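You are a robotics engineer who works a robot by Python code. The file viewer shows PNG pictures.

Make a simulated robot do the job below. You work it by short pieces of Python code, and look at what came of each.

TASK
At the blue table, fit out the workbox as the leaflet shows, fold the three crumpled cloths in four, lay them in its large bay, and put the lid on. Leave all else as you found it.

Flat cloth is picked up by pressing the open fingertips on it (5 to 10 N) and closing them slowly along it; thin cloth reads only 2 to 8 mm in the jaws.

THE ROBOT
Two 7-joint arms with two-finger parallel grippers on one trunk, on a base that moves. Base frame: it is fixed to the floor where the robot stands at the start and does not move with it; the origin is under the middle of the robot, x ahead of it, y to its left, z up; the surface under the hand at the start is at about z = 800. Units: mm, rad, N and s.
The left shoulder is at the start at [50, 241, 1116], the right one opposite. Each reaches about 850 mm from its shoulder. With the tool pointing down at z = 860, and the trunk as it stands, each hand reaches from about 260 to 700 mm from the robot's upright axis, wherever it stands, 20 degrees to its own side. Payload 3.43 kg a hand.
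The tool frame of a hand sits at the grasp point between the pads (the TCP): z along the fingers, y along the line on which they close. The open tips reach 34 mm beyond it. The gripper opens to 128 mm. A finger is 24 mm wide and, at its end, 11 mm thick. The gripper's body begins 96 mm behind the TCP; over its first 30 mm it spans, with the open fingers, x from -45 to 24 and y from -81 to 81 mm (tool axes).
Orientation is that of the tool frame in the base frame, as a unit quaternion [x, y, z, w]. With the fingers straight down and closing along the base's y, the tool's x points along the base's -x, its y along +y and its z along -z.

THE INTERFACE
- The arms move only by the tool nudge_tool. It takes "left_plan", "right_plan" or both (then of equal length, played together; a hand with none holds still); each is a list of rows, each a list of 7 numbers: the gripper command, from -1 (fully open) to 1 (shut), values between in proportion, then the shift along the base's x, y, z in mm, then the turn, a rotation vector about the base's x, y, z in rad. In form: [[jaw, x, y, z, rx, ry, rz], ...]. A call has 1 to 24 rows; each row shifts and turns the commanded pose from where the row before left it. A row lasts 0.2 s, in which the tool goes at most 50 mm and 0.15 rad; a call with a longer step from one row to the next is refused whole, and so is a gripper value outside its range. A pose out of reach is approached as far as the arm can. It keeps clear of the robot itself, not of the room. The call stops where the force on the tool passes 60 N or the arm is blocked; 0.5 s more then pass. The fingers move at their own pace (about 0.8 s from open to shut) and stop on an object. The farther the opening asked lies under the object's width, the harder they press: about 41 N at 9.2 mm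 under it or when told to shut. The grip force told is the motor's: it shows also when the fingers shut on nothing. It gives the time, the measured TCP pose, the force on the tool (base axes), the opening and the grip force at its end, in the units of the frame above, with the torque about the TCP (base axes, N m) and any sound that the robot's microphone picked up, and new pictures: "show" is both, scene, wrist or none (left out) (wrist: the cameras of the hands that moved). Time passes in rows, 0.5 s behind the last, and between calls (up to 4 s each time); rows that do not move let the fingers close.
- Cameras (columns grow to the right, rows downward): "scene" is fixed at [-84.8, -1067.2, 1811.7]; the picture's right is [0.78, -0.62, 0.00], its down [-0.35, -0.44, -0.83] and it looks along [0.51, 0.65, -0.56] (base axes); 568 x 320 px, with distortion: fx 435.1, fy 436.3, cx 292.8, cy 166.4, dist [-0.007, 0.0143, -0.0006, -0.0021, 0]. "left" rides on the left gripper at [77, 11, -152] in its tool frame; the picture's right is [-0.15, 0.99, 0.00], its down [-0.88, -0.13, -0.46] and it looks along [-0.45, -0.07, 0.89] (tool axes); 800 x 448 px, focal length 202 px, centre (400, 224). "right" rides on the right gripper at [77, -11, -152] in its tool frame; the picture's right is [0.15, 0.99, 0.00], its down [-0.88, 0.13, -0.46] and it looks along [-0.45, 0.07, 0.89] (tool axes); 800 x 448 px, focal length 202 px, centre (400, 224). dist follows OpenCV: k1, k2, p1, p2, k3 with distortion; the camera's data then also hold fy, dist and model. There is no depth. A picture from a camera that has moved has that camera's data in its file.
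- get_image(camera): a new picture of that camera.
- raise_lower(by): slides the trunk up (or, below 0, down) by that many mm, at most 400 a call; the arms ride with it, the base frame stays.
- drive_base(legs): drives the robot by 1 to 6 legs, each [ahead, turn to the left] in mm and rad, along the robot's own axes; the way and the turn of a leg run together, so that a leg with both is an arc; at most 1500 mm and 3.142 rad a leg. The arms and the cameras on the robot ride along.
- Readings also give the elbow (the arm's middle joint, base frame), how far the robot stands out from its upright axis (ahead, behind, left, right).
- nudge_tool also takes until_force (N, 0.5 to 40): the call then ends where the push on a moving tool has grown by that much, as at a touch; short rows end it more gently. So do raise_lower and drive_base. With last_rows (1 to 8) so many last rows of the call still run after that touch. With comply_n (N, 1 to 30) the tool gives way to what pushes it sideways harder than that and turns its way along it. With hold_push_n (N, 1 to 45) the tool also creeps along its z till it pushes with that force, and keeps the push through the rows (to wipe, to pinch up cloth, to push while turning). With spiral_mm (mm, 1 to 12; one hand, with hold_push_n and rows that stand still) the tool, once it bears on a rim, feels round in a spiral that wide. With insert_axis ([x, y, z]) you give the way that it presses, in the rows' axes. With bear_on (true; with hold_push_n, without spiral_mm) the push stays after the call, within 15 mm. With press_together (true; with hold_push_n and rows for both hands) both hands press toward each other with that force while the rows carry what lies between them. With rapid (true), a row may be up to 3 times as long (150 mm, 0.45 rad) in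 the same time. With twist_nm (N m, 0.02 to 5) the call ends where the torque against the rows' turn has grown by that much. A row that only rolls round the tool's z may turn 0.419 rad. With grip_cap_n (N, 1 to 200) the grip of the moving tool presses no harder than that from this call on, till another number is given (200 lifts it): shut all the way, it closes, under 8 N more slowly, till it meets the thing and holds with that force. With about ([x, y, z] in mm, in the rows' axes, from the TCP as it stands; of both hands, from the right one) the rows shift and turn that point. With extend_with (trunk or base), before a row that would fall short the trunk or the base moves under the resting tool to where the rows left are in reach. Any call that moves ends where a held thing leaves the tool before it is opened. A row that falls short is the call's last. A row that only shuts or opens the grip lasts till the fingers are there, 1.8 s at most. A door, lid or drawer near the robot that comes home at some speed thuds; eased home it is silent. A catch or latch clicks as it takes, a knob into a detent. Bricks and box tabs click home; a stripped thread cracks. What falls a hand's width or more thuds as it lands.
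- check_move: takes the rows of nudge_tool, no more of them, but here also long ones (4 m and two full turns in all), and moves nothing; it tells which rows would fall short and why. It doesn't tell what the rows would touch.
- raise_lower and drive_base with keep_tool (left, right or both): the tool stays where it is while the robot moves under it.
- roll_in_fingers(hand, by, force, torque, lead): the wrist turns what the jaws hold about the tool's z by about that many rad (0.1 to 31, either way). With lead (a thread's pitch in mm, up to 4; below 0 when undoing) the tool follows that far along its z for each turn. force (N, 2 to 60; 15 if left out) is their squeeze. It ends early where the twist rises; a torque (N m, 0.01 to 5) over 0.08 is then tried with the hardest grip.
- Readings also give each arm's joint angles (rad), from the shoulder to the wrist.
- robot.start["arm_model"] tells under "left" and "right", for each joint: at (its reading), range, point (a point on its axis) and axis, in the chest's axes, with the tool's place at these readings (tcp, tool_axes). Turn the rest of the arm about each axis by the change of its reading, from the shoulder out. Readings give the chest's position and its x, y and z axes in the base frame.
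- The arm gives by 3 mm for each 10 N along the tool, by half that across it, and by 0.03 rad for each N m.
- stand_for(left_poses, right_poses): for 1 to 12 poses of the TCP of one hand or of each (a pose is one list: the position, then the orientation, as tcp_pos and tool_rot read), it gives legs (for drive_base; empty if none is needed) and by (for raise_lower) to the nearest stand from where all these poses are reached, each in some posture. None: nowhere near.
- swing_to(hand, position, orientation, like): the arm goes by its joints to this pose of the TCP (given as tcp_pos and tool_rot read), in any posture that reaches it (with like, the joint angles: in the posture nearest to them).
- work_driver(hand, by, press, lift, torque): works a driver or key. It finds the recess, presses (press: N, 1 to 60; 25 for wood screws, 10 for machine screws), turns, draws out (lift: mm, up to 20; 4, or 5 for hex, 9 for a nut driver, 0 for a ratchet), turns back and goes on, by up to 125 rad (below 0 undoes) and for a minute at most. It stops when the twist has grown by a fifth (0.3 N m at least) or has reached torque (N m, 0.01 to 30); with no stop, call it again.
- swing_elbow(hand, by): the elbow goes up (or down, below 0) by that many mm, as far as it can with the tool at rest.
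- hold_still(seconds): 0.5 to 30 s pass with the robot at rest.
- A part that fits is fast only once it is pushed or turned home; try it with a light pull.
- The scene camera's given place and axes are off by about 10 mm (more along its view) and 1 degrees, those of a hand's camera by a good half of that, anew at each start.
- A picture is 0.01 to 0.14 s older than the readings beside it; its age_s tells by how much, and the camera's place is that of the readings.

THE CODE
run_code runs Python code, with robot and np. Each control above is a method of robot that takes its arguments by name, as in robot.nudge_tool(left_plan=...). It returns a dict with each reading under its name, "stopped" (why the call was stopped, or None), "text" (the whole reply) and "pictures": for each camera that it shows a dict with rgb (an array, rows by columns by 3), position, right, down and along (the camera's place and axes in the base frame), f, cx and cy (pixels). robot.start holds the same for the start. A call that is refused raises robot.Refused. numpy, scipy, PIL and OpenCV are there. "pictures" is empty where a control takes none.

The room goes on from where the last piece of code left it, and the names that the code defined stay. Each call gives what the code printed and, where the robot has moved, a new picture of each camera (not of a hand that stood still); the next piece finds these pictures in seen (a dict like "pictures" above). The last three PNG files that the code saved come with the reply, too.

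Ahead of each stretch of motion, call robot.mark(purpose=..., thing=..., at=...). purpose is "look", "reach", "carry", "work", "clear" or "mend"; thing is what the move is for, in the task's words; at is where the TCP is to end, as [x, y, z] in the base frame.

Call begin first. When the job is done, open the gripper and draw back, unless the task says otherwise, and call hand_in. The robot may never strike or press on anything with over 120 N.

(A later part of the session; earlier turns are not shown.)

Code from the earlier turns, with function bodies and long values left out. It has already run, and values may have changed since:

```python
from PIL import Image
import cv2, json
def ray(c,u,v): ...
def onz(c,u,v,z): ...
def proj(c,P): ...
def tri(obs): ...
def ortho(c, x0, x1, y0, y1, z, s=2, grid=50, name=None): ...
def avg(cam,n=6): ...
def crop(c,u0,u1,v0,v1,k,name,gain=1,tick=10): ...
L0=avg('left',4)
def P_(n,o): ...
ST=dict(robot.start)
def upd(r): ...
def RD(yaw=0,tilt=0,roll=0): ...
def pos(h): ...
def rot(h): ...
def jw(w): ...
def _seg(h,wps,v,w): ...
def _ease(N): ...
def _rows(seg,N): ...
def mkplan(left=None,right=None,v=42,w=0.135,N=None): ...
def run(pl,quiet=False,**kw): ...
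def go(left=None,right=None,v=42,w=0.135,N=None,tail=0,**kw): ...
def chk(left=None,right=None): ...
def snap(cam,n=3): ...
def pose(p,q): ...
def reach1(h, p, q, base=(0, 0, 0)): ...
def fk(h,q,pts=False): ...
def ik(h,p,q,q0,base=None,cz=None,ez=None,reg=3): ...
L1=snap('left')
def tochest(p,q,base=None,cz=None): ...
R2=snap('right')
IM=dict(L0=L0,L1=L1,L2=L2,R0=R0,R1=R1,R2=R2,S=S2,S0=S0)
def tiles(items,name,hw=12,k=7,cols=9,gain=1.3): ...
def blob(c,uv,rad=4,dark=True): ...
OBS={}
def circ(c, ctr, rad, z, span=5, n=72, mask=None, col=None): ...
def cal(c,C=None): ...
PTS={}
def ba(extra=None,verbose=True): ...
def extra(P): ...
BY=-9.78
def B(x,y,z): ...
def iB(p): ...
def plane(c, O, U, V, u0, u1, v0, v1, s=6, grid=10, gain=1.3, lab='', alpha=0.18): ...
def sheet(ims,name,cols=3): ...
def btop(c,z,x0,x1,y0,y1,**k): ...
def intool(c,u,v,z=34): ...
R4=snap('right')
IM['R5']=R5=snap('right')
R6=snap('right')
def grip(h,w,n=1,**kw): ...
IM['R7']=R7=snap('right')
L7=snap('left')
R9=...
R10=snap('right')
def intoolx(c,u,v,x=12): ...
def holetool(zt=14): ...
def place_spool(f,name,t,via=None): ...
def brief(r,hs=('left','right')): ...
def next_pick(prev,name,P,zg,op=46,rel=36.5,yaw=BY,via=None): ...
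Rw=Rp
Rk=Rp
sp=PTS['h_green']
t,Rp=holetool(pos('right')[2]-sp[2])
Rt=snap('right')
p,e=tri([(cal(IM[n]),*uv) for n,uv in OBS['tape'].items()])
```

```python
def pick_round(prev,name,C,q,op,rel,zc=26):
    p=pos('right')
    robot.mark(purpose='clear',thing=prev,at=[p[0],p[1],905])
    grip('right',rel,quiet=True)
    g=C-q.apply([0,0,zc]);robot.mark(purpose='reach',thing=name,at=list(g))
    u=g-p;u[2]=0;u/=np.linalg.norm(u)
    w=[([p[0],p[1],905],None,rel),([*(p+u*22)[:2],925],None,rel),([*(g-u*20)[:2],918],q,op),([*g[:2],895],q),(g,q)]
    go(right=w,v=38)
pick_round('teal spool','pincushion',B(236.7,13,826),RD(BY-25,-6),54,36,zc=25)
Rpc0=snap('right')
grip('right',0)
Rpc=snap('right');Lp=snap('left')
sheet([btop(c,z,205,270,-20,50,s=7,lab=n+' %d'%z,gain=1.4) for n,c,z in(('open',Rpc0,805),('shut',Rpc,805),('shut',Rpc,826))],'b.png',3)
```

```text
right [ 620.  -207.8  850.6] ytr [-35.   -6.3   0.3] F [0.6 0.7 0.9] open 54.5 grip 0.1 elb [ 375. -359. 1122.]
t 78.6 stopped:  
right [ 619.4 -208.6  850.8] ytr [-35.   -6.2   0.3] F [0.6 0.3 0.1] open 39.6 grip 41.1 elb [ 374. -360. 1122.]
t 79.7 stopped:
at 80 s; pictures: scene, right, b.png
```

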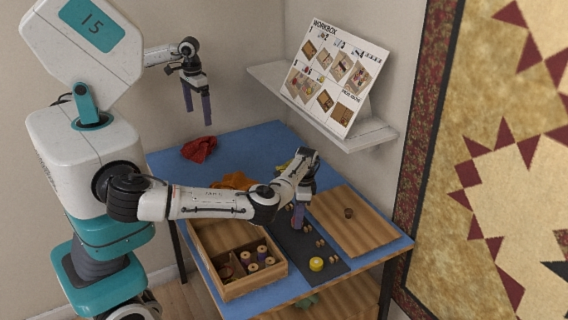

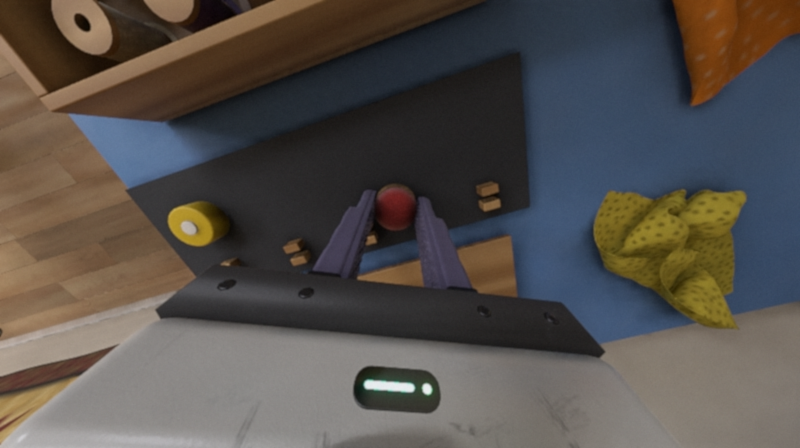

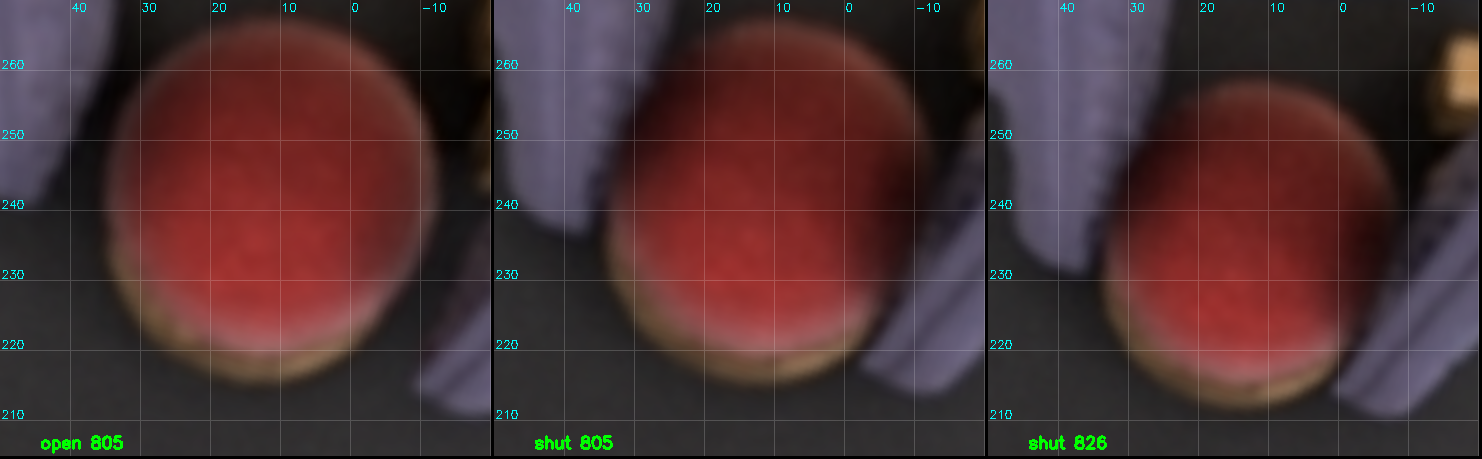

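```python
def place_round(name,ct,q,tb):
    tg=B(ct[0],ct[1],810.3)-q.apply(tb);zt=tg[2]
    robot.mark(purpose='carry',thing=name,at=list(tg))
    p=pos('right');u=tg-p;u[2]=0;u/=np.linalg.norm(u)
    w=[([p[0],p[1],895],None),([*(p+u*25)[:2],930],None),([*(tg-u*20)[:2],928],q),([*tg[:2],910],q),([*tg[:2],zt+32],q)]
    go(right=w,quiet=True,v=36)
    print('above',iB(pos('right')),iB(tg))
    r=go(right=[([*tg[:2],zt+27],q),([*tg[:2],zt-3],q)],v=5,until_force=7)
    print('end',iB(pos('right')),'wanted z',zt)
    return abs(pos('right')[2]-zt)<2.5
tb=rot('right').inv().apply(B(236.6,12.2,804.3)-pos('right'));print(tb);tb[1]=0
ok=place_round('pincushion',(-61.5,-69.2),RD(BY,-6.2),tb);print(ok)
c=snap('right');Image.fromarray(btop(c,816,-105,-10,-170,-20,s=7,gain=1.9)).save('a.png')
```

```text
[-2.8 -0.9 46.5]
above [-59.2 -69.5 888.1] [-59.3 -69.2 856.8]
right [ 312.7 -237.5  854.8] ytr [-9.8 -6.2  0. ] F [0.4 1.3 1.4] open 39.6 grip 41.1 elb [ 224. -517. 1137.]
t 85.3 stopped: stopped in row 9 (right hand): the force on the tool changed by as much as was asked; the commanded pose now l 
end [-58.4 -68.8 854.8] wanted z 856.7971404296907
True
at 85 s; pictures: scene, right, a.png
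```

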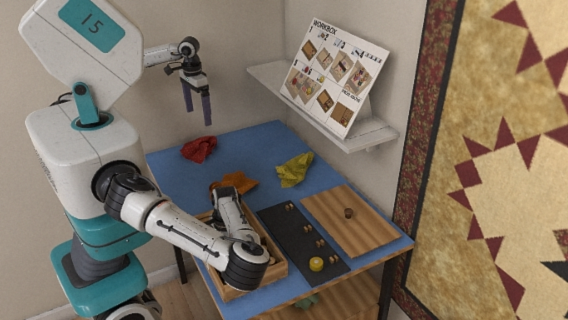

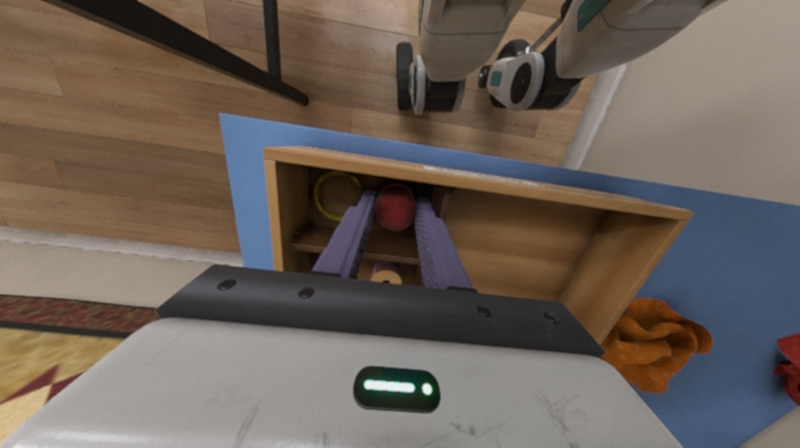

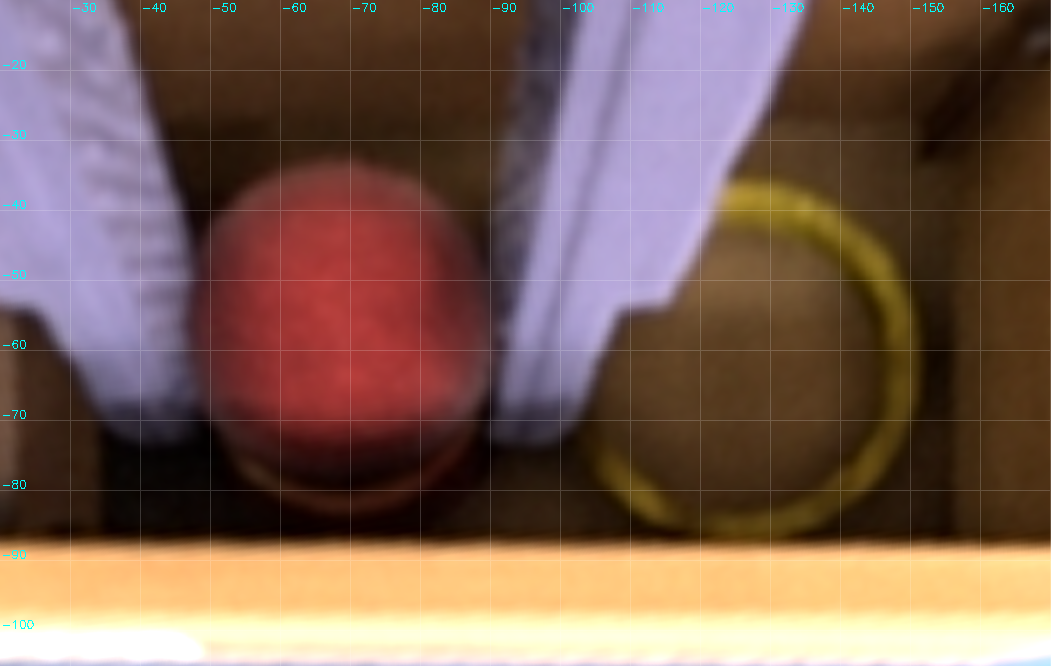

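```python
q=RD(BY+45,-6)
pick_round('pincushion','tape measure',B(194.8,-179.8,822),q,56,46,zc=29)
grip('right',0)
c=snap('right')
cc,rr,e=circ(cal(c),B(194.8,-179.8,0),7,829.3,2);print(iB([*cc,0]),rr,e)
tb=rot('right').inv().apply(np.array([*cc,804.3])-pos('right'));print(tb)
Image.fromarray(btop(c,827,160,230,-215,-145,s=7,gain=1.2)).save('b.png')
if 36<ST['right_opening']<43 and abs(tb[1])<1.5:
    tb[1]=0
    ok=place_round('tape measure',(-61.5,-125),q,tb);print(ok)
    c=snap('right');Image.fromarray(btop(c,816,-105,-10,-170,-20,s=7,gain=1.9)).save('a.png')
```

```text
right [ 545.7 -387.9  851. ] ytr [35.5 -6.   0.2] F [-0.9  0.1  0.3] open 56.4 grip 0.0 elb [ 289. -478. 1139.]
t 89.1 stopped:  
right [ 545.8 -388.2  851. ] ytr [35.5 -6.   0.1] F [-0.9  0.1  0.3] open 38.3 grip 40.8 elb [ 289. -478. 1139.]
t 89.8 stopped:  
[ 194.7 -179.7    0. ] 7.002603929611951 0.11865216227276942
[-1.9  0.  46.8]
above [ -59.6 -123.2  888.6] [ -59.4 -122.9  857. ]
right [ 303.  -291.1  855.1] ytr [35.5 -5.9  0.1] F [ 0.2 -0.3  1.9] open 38.3 grip 41.1 elb [ 186. -536. 1160.]
t 94.7 stopped:  
end [ -58.9 -123.2  855.1] wanted z 856.999359236904
True
at 95 s; pictures: scene, right, b.png, a.png
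```

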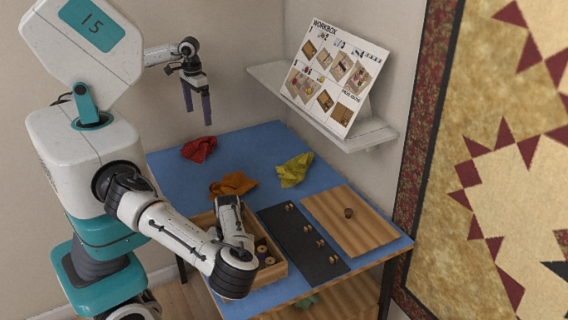

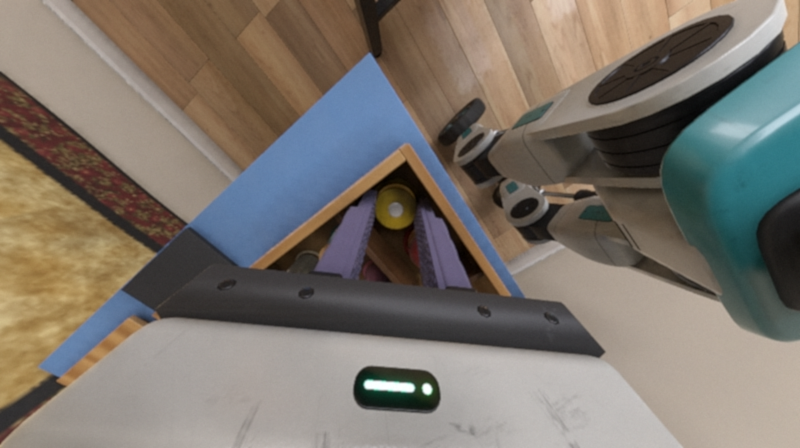

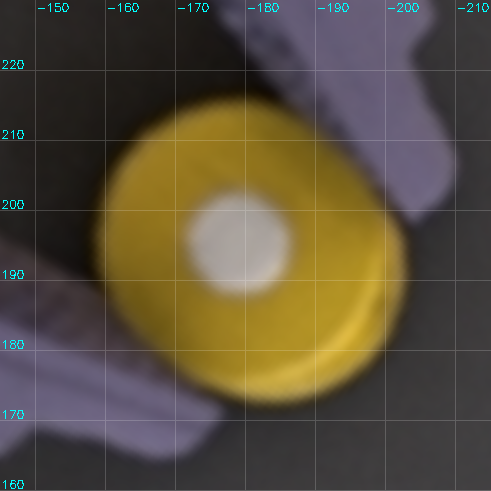

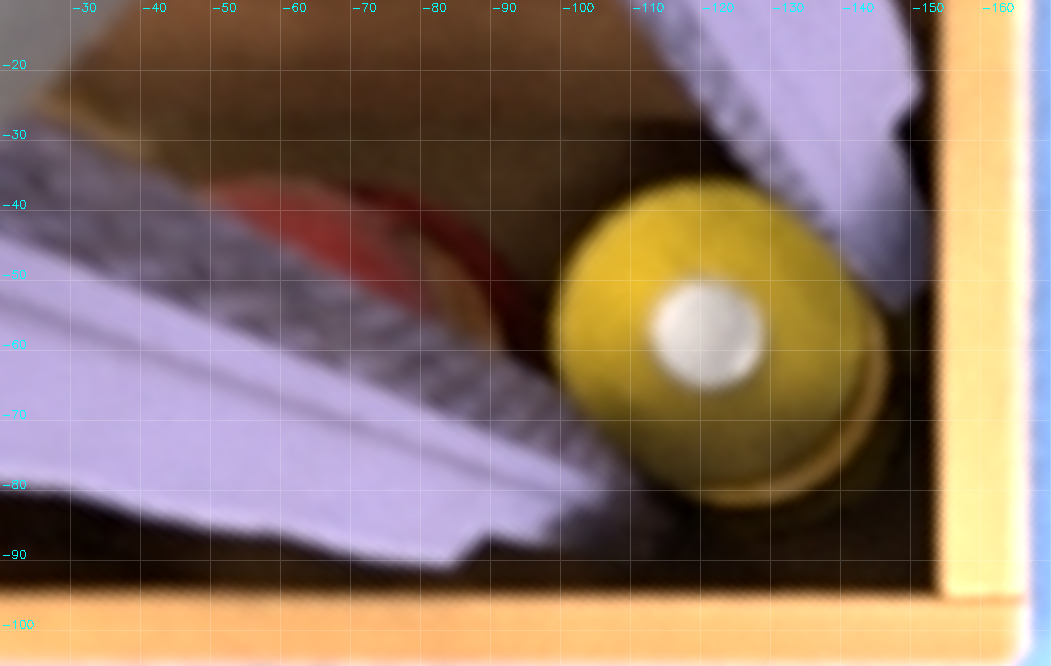

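```python
Lc=snap('left',6);Sc=snap('scene',6)
def wtop(c,z,x0,x1,y0,y1,**k): return plane(c,[0,0,z],np.array([0,1.,0]),np.array([1.,0,0]),y1,y0,x1,x0,**k)
sheet([wtop(c,810,430,690,20,250,s=2.4,grid=50,lab=n,gain=g) for n,c,g in(('L0',L0,1.1),('L1',L1,1.1),('Lc',Lc,1.1),('R2',R2,1.2),('R5',R5,1.3),('S',Sc,1.4))],'a.png',3)
sheet([wtop(c,810,480,740,320,560,s=2.4,grid=50,lab=n,gain=g) for n,c,g in(('L0',L0,1.2),('L1',L1,1.2),('Lc',Lc,1.2))]+[wtop(c,810,690,950,-50,190,s=2.4,grid=50,lab=n,gain=g) for n,c,g in(('Rpc',Rpc,1.2),('R4',R4,1.2),('S',Sc,1.4))],'b.png',3)
sheet([np.clip(c['rgb']*1.2,0,255).astype(np.uint8) for c in(R2,R7,R9,R10)],'c.png',2)
```

```text
at 95 s; pictures: a.png, b.png, c.png
```

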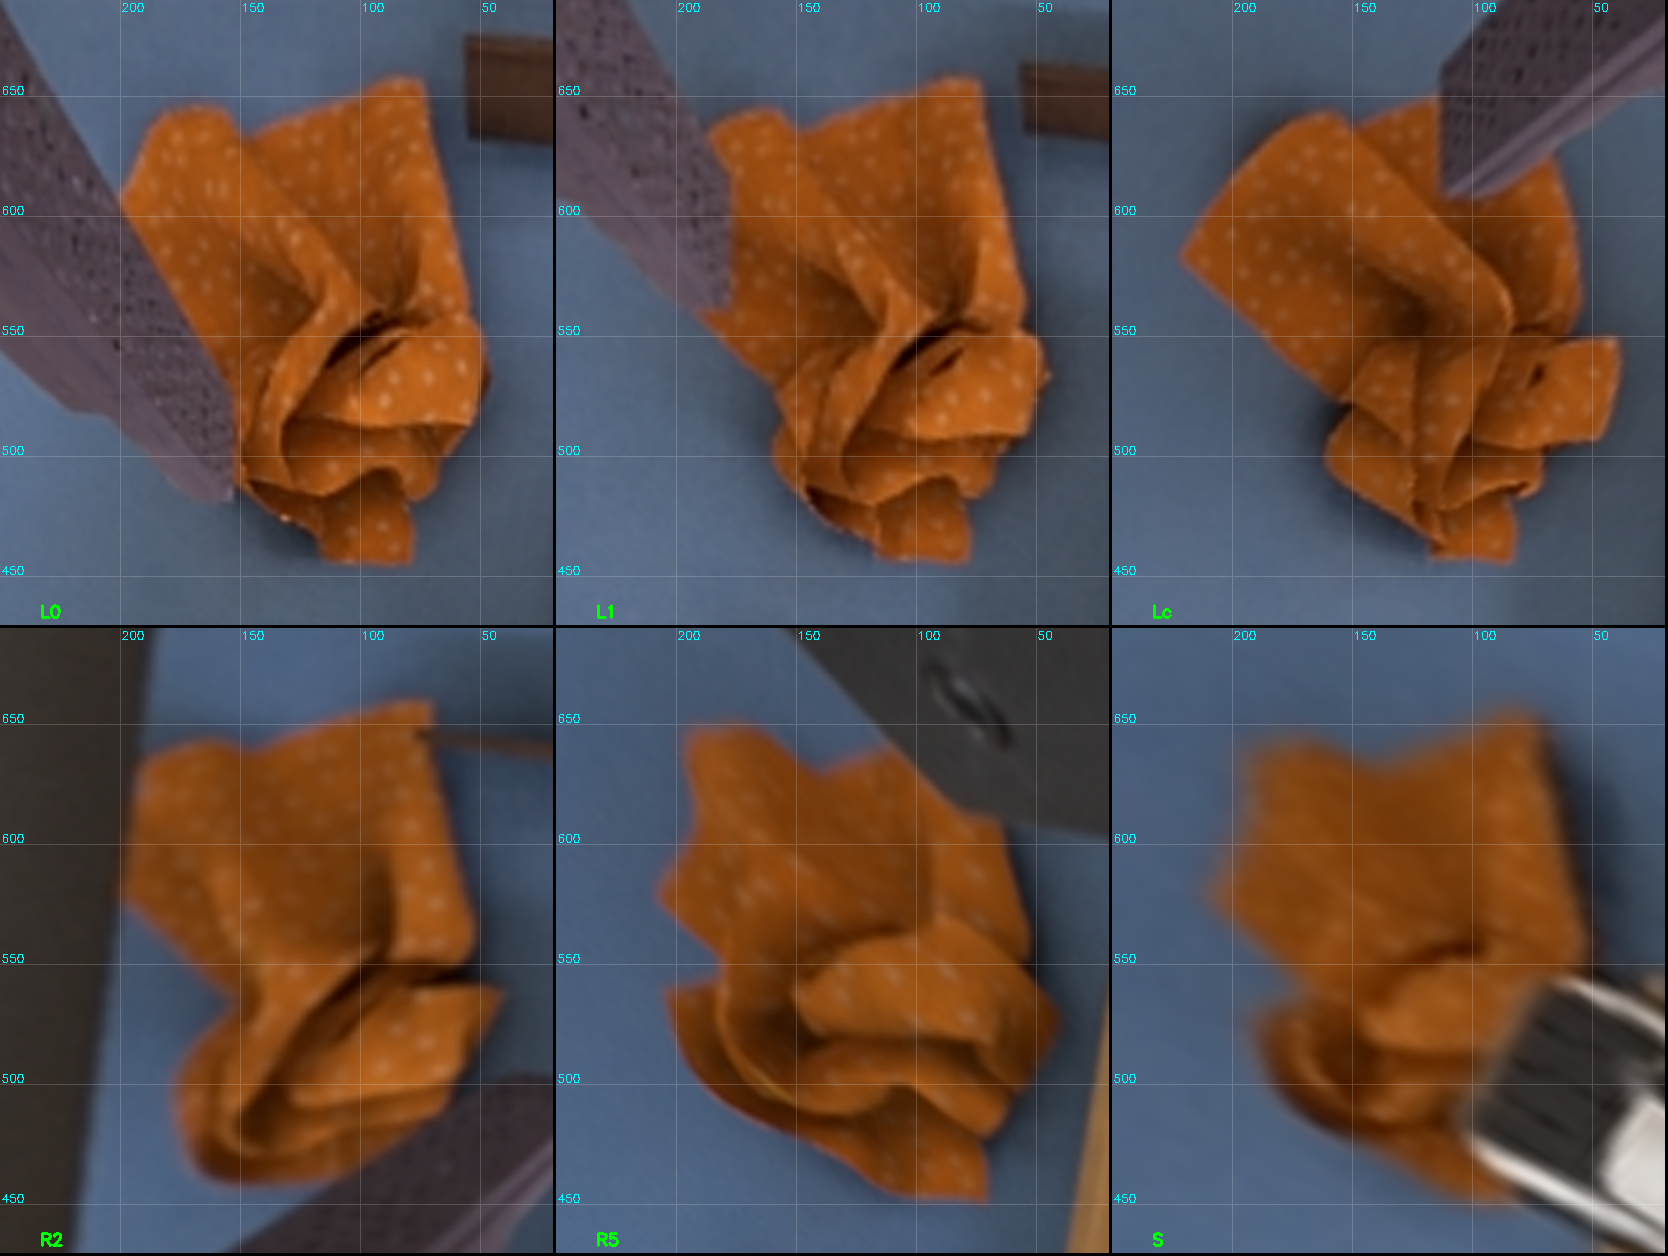

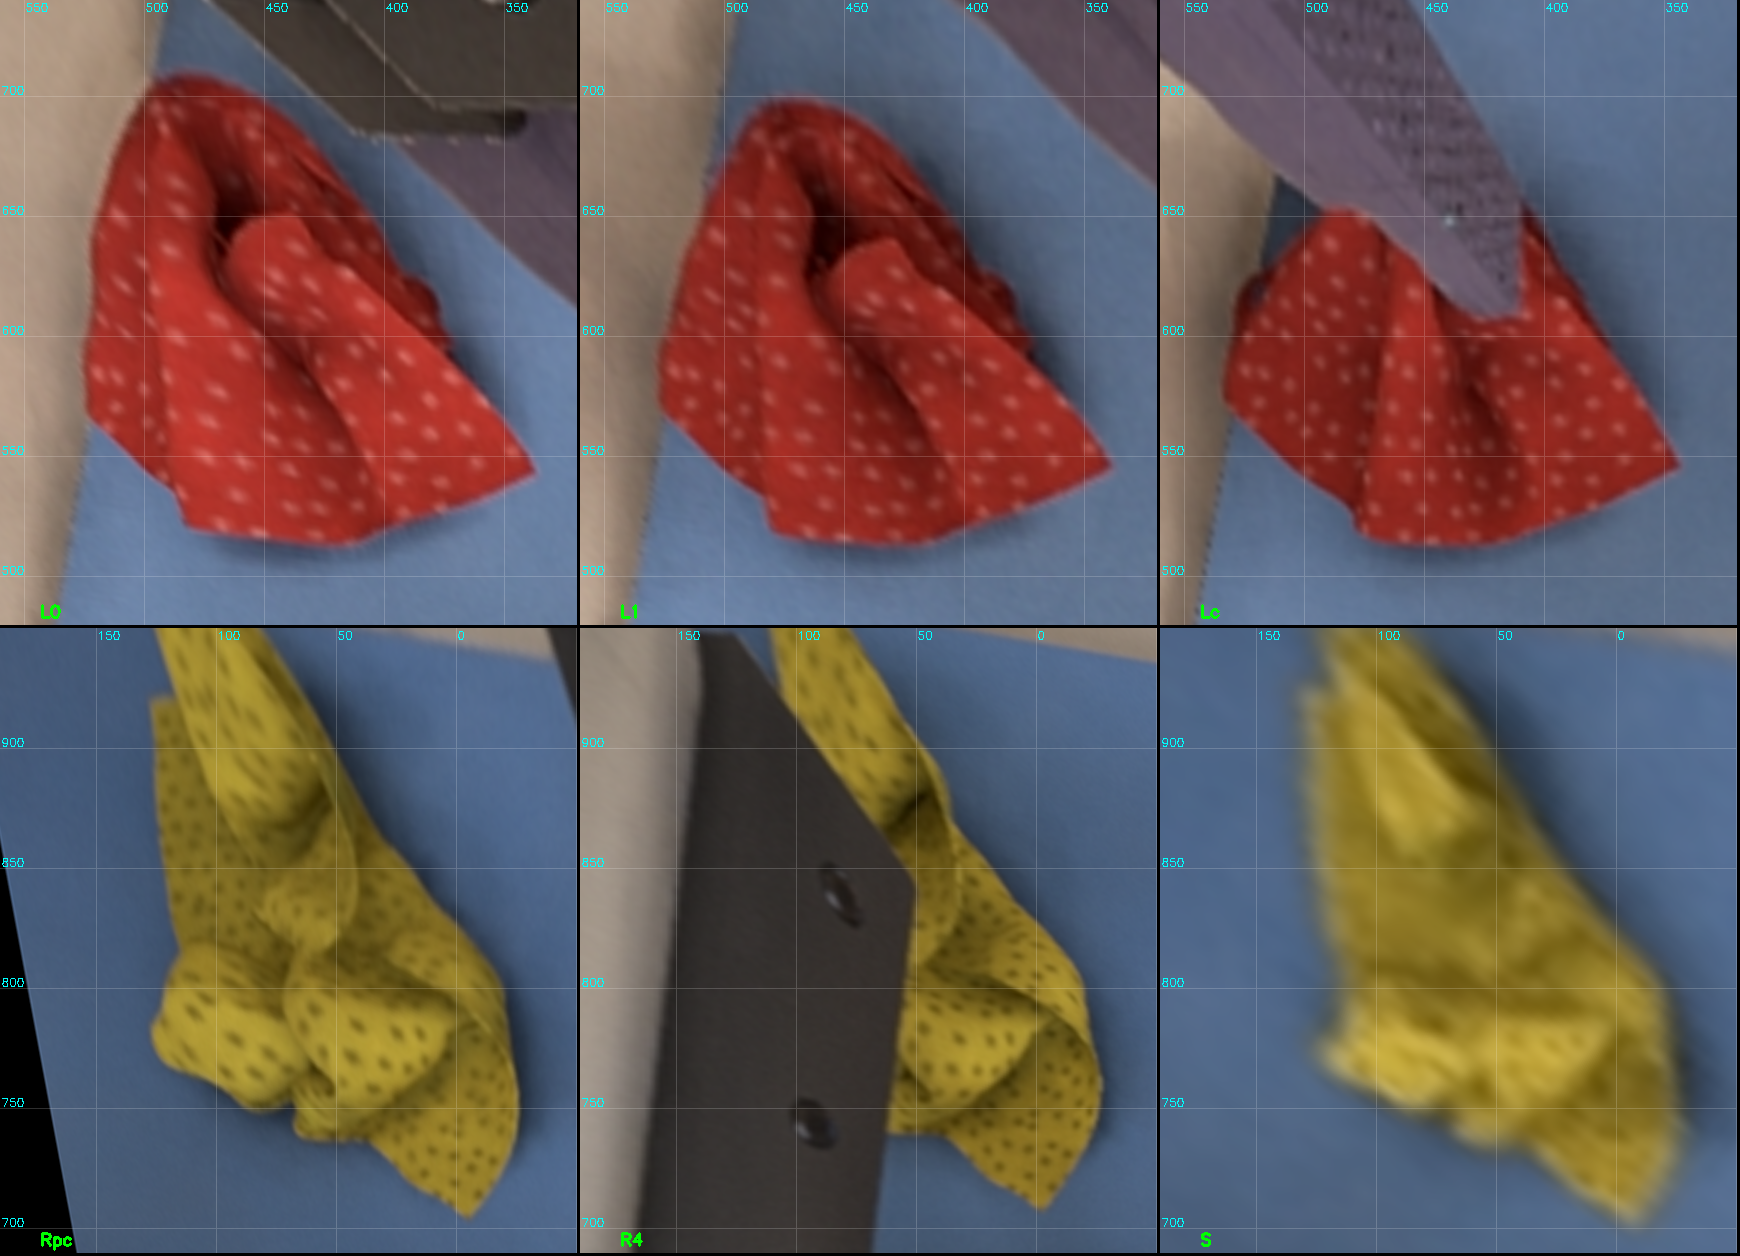

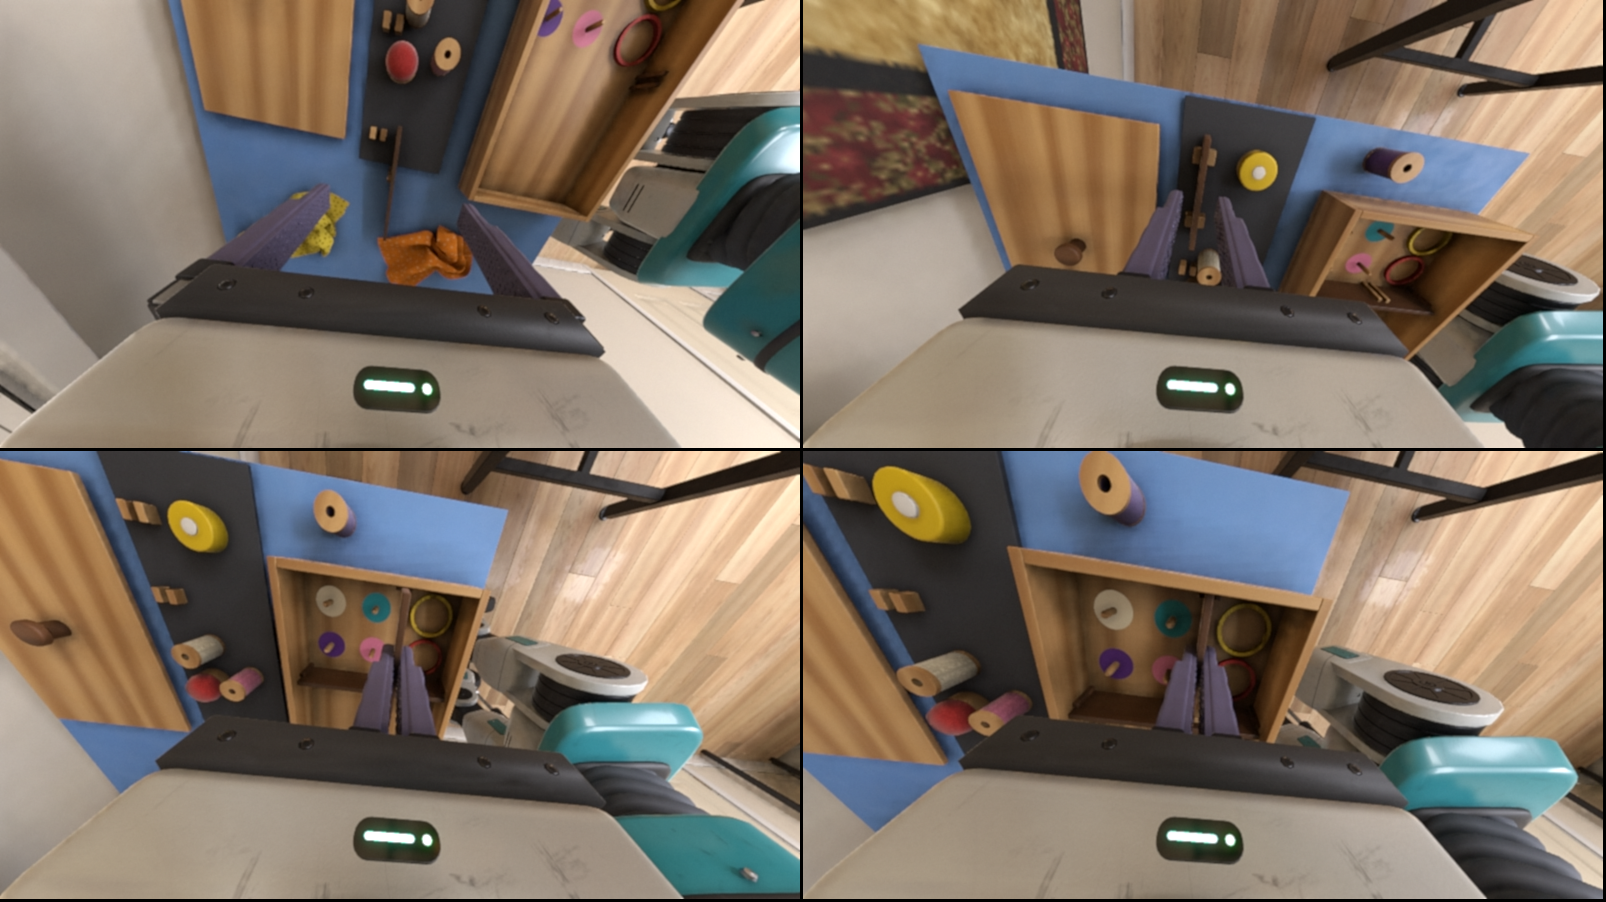

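```python
for n,o in dict(hipfront=[(R9,560,257),(R10,600,291)],hipback=[(R9,690,255),(R10,757,290)],hipF2=[(R9,541,297),(R10,578,318)],hipjoint=[(R9,594,216),(R10,627,236),(R7,740,271)],knee=[(R9,478,190),(R10,513,198)]).items():
    p,e=tri([(cal(c),u,v) for c,u,v in o]);print(n,p,e)
Sx=np.clip(Sc['rgb']*1.2,0,255).astype(np.uint8).copy();Sx=cv2.resize(Sx,None,fx=3,fy=3,interpolation=cv2.INTER_CUBIC)
for x in(150,200):
  for z in(700,750,800,850,900):
    a,b=(proj(cal(Sc),[[x,-150,z],[x,150,z]])*3+1).astype(int);cv2.line(Sx,tuple(map(int,a)),tuple(map(int,b)),(255,0,0) if x==150 else (0,255,0),1)
Image.fromarray(Sx[400:,:900]).save('a.png')
```

```text
hipfront [ 114.4 -164.8  839.1] [array([ 0.8, -0.7]), array([-1. ,  0.8])]
hipback [ -69.7 -160.8  837.8] [array([ 0.4, -0.3]), array([-0.5,  0.4])]
hipF2 [ 117.8 -100.3  838.1] [array([ 3.2, -8. ]), array([-3.8,  9.7])]
hipjoint [  37.2 -201.1  781.7] [array([-1.6, -1.6]), array([4.4, 1.4]), array([-2.4,  0.3])]
knee [ 257.3 -284.5  868.1] [array([ 1.5, -7.1]), array([-2.4,  9.7])]
at 95 s; pictures: a.png
```

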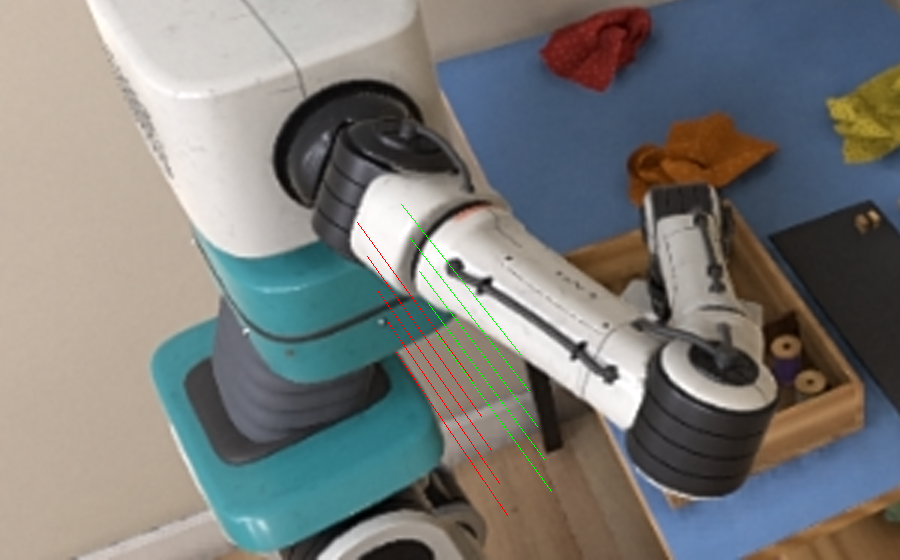

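```python
p=pos('right')
robot.mark(purpose='clear',thing='tape measure',at=[p[0]+45,p[1]+50,965])
grip('right',44,quiet=True)
go(right=[(p+[1.5,1,52],None,44),(p+[45,50,110],RD(35,0),40)],v=32)
Rb=snap('right');Lb=snap('left')
sheet([btop(Rb,830,-105,105,-170,-20,s=4,gain=1.8,grid=0),btop(Lb,856,-105,105,-170,-20,s=4,gain=1.3,grid=0)],'a.png',2)
robot.mark(purpose='reach',thing='orange cloth',at=[640,90,900])
r=upd(robot.drive_base(legs=[[70,0.14]]));brief(r)
print(ST['chest position'],ST['chest axes'],ST['stands out'])
```

```text
right [ 347.9 -240.4  964.6] ytr [34.9 -0.  -0.1] F [-0.3 -0.4  0.1] open 40.3 grip 0.1 elb [ 237. -518. 1178.]
t 97.4 stopped:  
left [ 567.2  351.6 1080.3] ytr [8.  0.  0.1] F [-0.2  0.6 -1.9] open 128.0 grip 0.1 elb [ 318.  502. 1242.]
right [ 450.1 -190.5  964.7] ytr [43.1 -0.   0. ] F [1.1 1.6 0.2] open 40.3 grip 0.0 elb [ 378. -482. 1178.]
t 98.7 stopped:  
[121.8, 5.6, 1209.3] [[0.99, 0.1412, -0.0005], [-0.1412, 0.99, -0.0003], [0.0005, 0.0004, 1.0]] [540.0, 280.0, 530.0, 580.0]
at 99 s; pictures: scene, right, left, a.png
```

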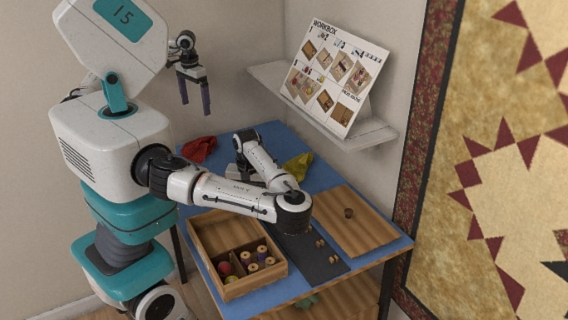

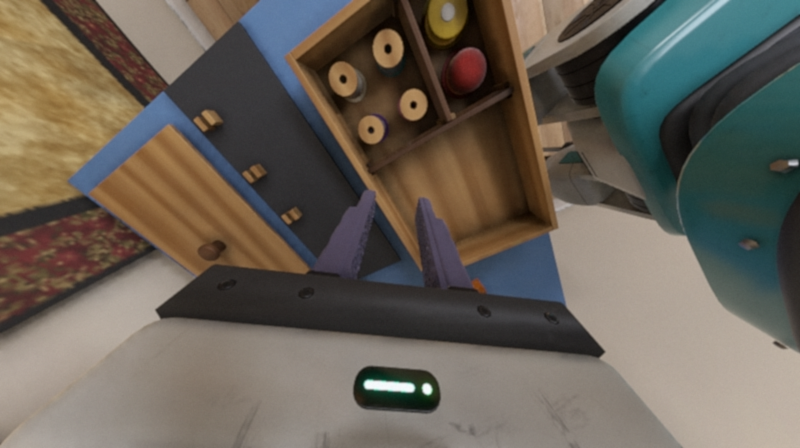

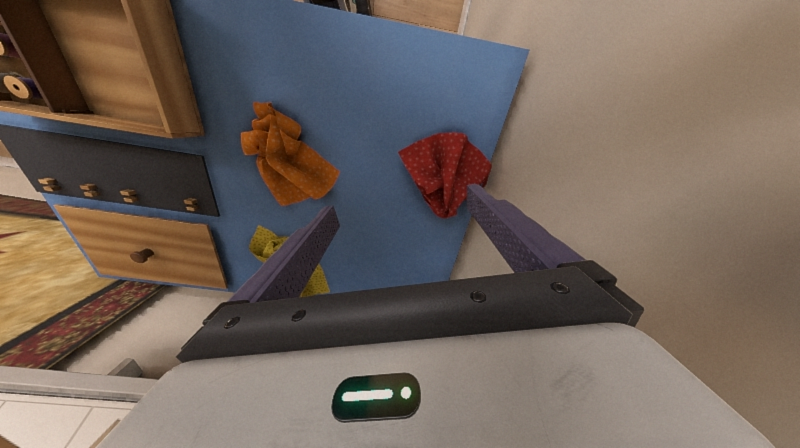

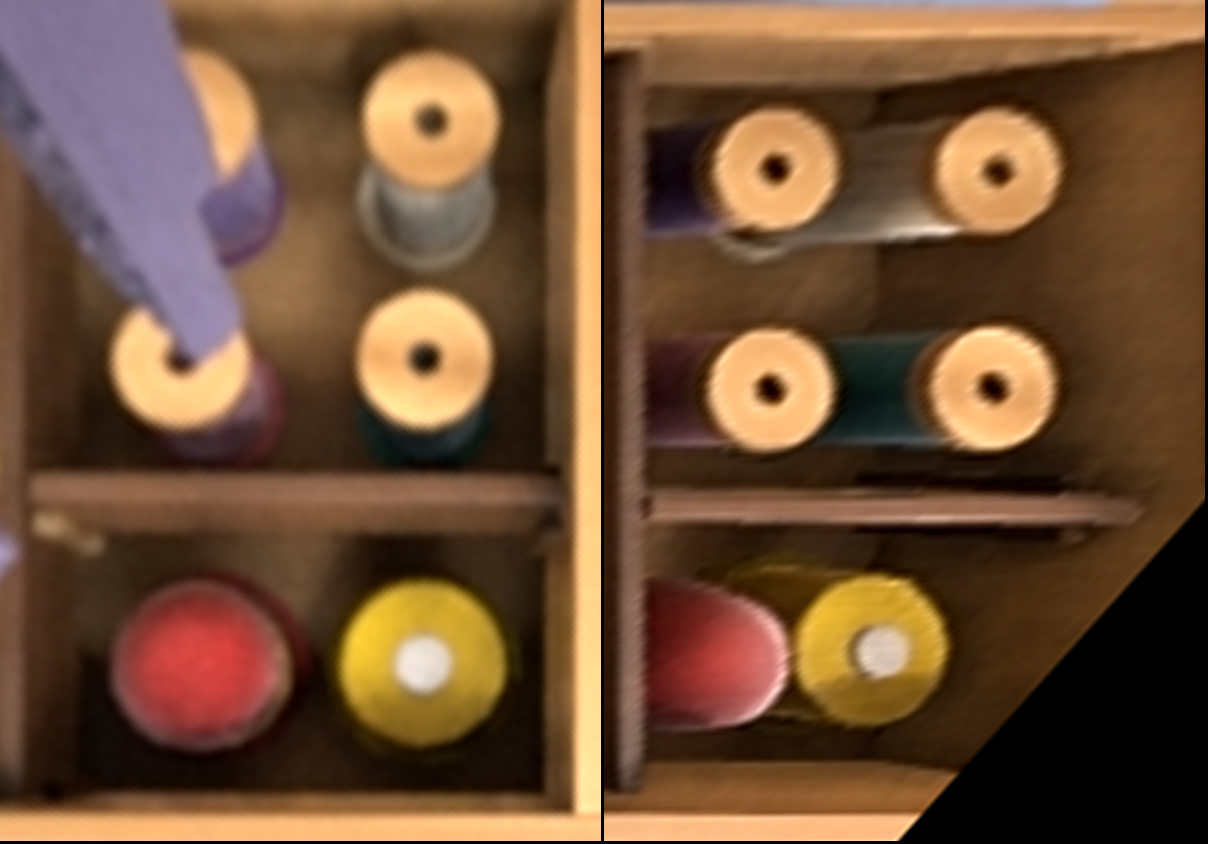

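```python
robot.mark(purpose='reach',thing='orange cloth',at=[634,87,834])
w=[([634,87,905],RD(57),38)]
chk(right=w)
go(right=w)
Ro=snap('right',5);Lo=snap('left',5)
sheet([wtop(c,805,430,700,10,250,s=3,grid=50,lab=n,gain=g) for n,c,g in(('R',Ro,1.3),('L',Lo,1.1))],'a.png',2)
crop(Ro,300,620,100,300,5,'b.png',1.3)
```

```text
every row is in reach
right [633.4  86.9 904.8] ytr [57.2  0.1 -0.2] F [-0.5  0.1  0.7] open 37.3 grip 0.1 elb [ 506. -186. 1144.]
t 101.0 stopped:
at 101 s; pictures: scene, right, a.png, b.png
```

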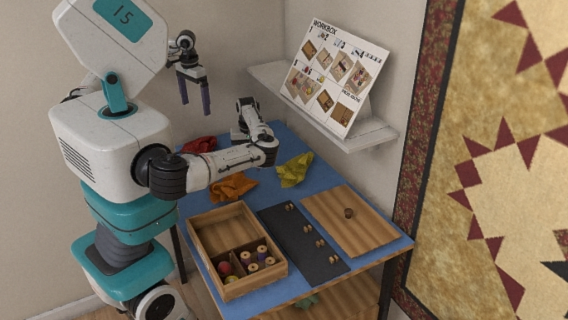

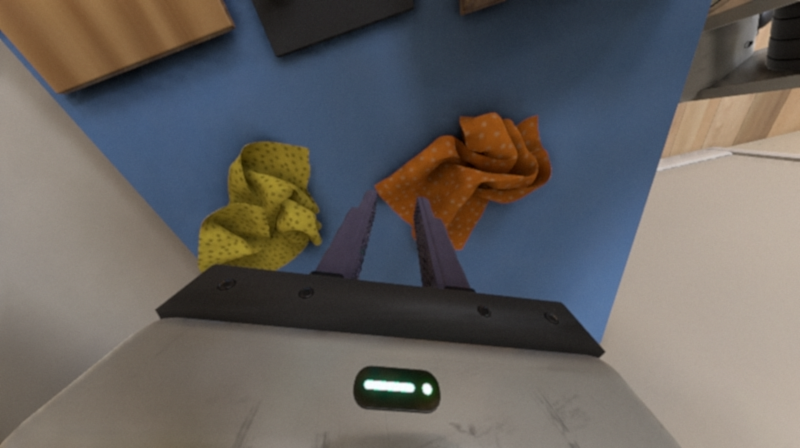

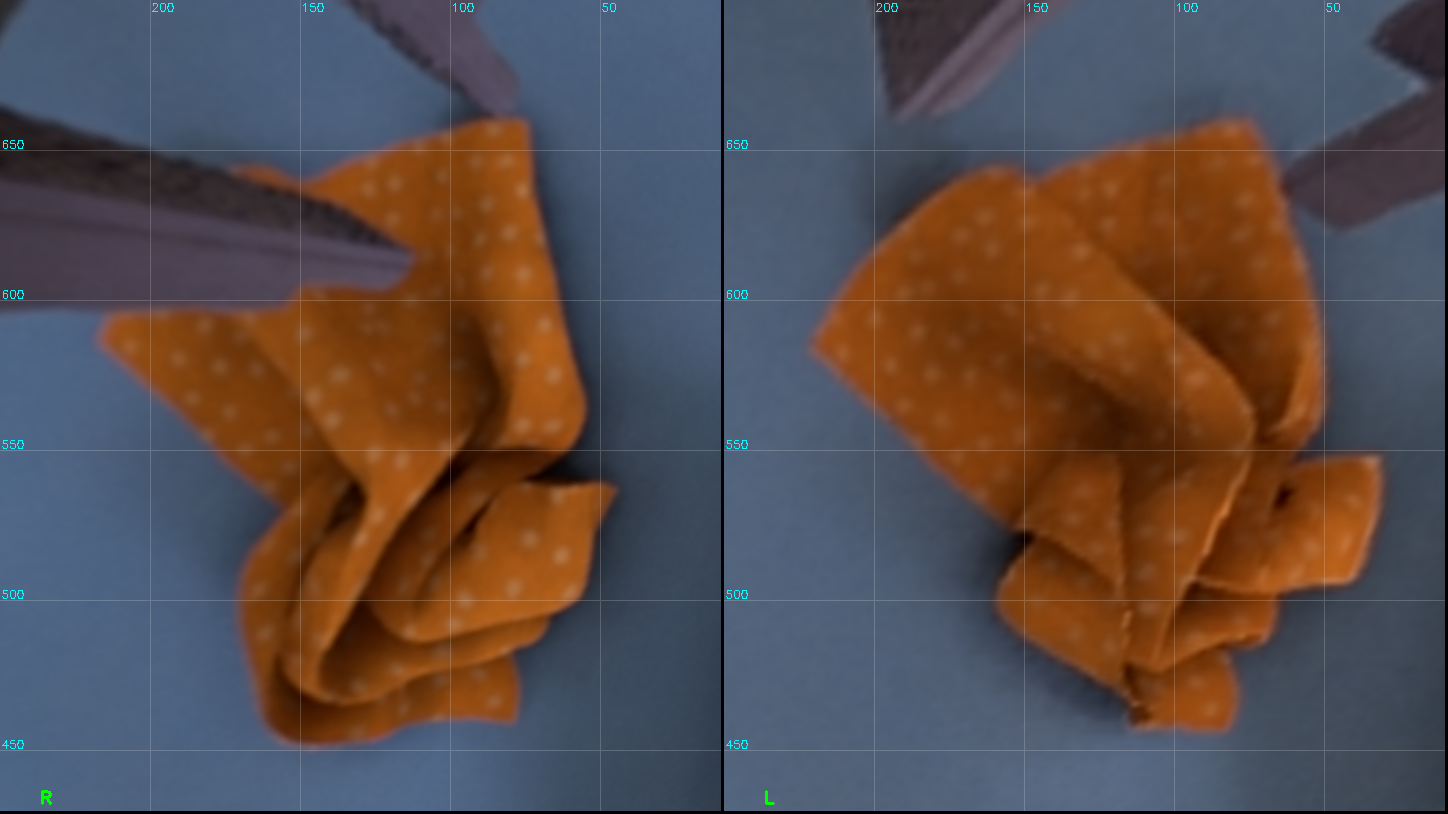

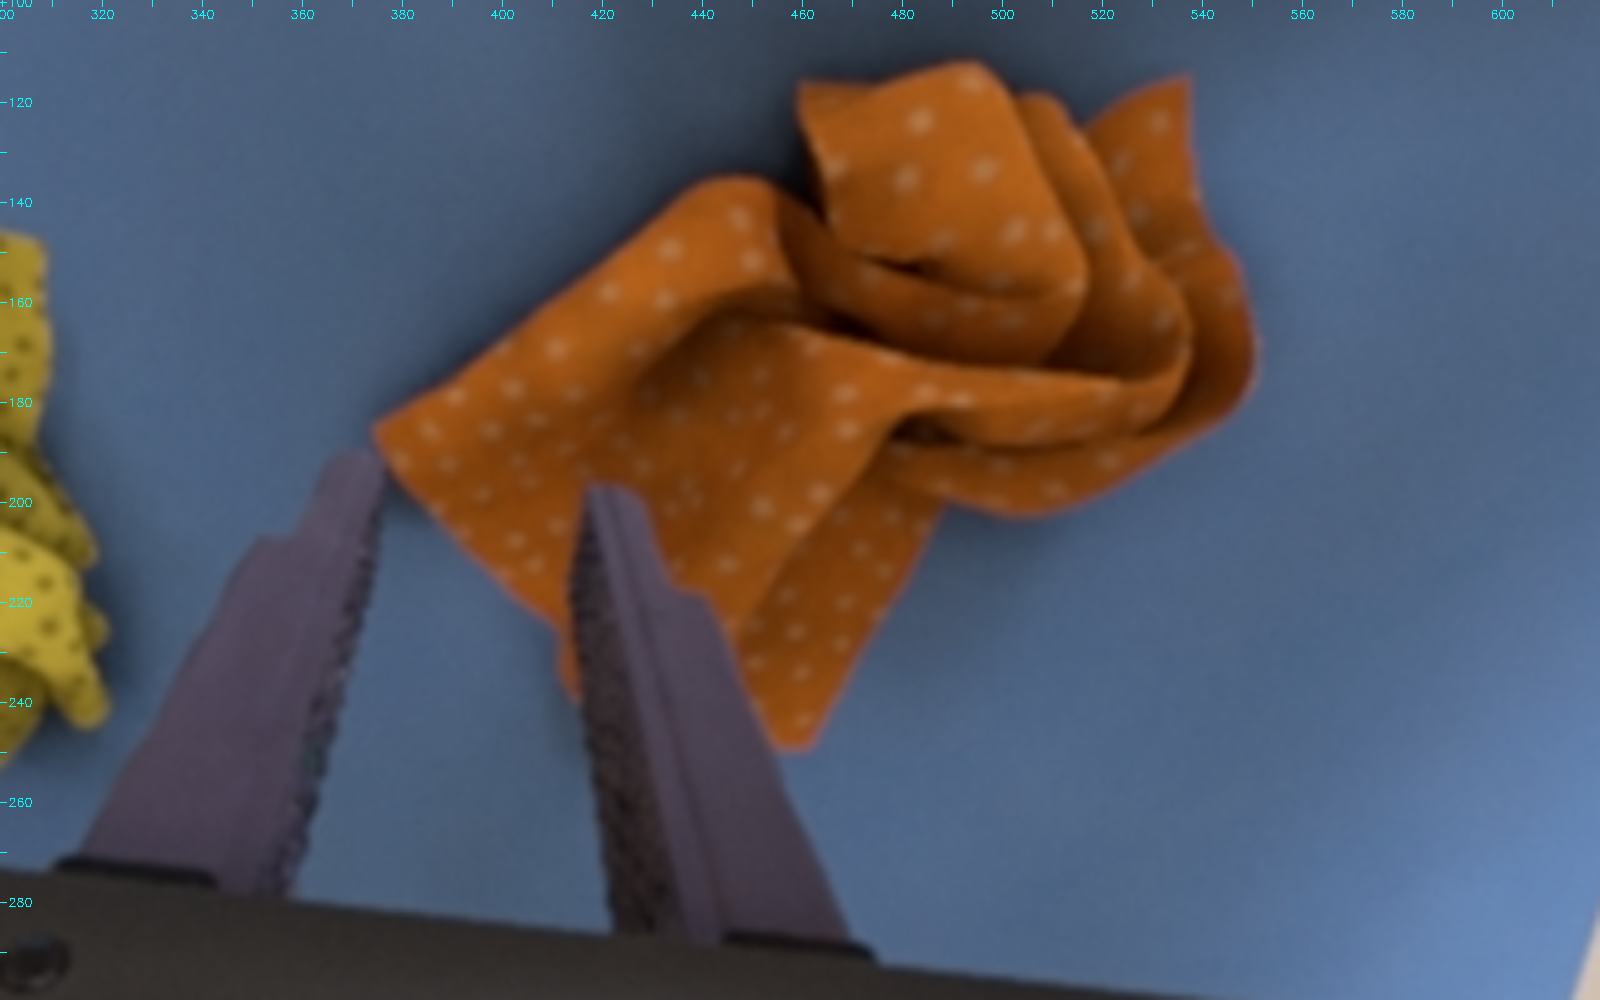

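```python
def pinch(hs,op,n=6,f=7,**kw):
    rows=[[jw(op),0,0,0,0,0,0]]*2+[[jw(op*(1-(i+1)/n)),0,0,0,0,0,0] for i in range(n)]+[[1,0,0,0,0,0,0]]
    return run({h+'_plan':rows for h in hs},hold_push_n=f,**kw)
go(right=[([636,89.5,841],RD(58),40)],v=25)
r=pinch(['right'],40)
print(r['text'])
Ro=snap('right',3);Lo=snap('left',3)
crop(Ro,300,620,100,300,4,'b.png',1.3)
crop(Lo,220,400,80,260,6,'a.png',1.1)
```

```text
right [636.   89.4 841.4] ytr [57.7 -0.1  0.1] F [0.6 1.2 0.9] open 40.3 grip 0.1 elb [ 497. -174. 1117.]
t 102.2 stopped:  
right [636.5  89.9 835.4] ytr [57.6 -0.2  0.4] F [-1.2  0.1  6.1] open 1.7 grip 33.1 elb [ 496. -171. 1114.]
t 105.6 stopped:  
time: 105.6
left_tcp_pos: [566.9, 351.3, 1080.8]
left_tool_rot: [-0.07, 0.998, 0.001, 0.0]
left_force: [0.4, 0.8, -1.7]
left_mean force: [0.41, 0.78, -1.53]
left_wrist_torque: [0.01, 0.05, 0.12]
left_opening: 128.0
left_gripper_force: 0.0
left_joint angles: [1.707, 0.862, -1.428, 1.599, -1.475, 1.815, -2.391]
left_elbow: [318.0, 502.0, 1243.0]
right_tcp_pos: [636.5, 89.9, 835.4]
right_tool_rot: [-0.482, 0.876, 0.002, -0.003]
right_force: [-1.2, 0.1, 6.1]
right_mean force: [-0.21, 0.61, 5.79]
right_wrist_torque: [0.04, -0.09, -0.07]
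right_opening: 1.7
right_gripper_force: 33.1
right_joint angles: [1.251, 0.019, -1.508, 1.004, 1.278, -1.45, 0.127]
right_elbow: [496.0, -171.0, 1114.0]
right joints allow a turn about the tool's z of: [2.967, -3.142]
trunk travel left (down, up): [-381.0, 20.0]
robot x, y, heading: [122.4, 4.1, 0.14]
stands out: [590.0, 280.0, 530.0, 290.0]
chest position: [121.4, 5.2, 1210.2]
chest axes: [[0.9899, 0.1415, 0.0004], [-0.1415, 0.9899, 0.0], [-0.0004, -0.0001, 1.0]]
at 106 s; pictures: scene, right, b.png, a.png
```

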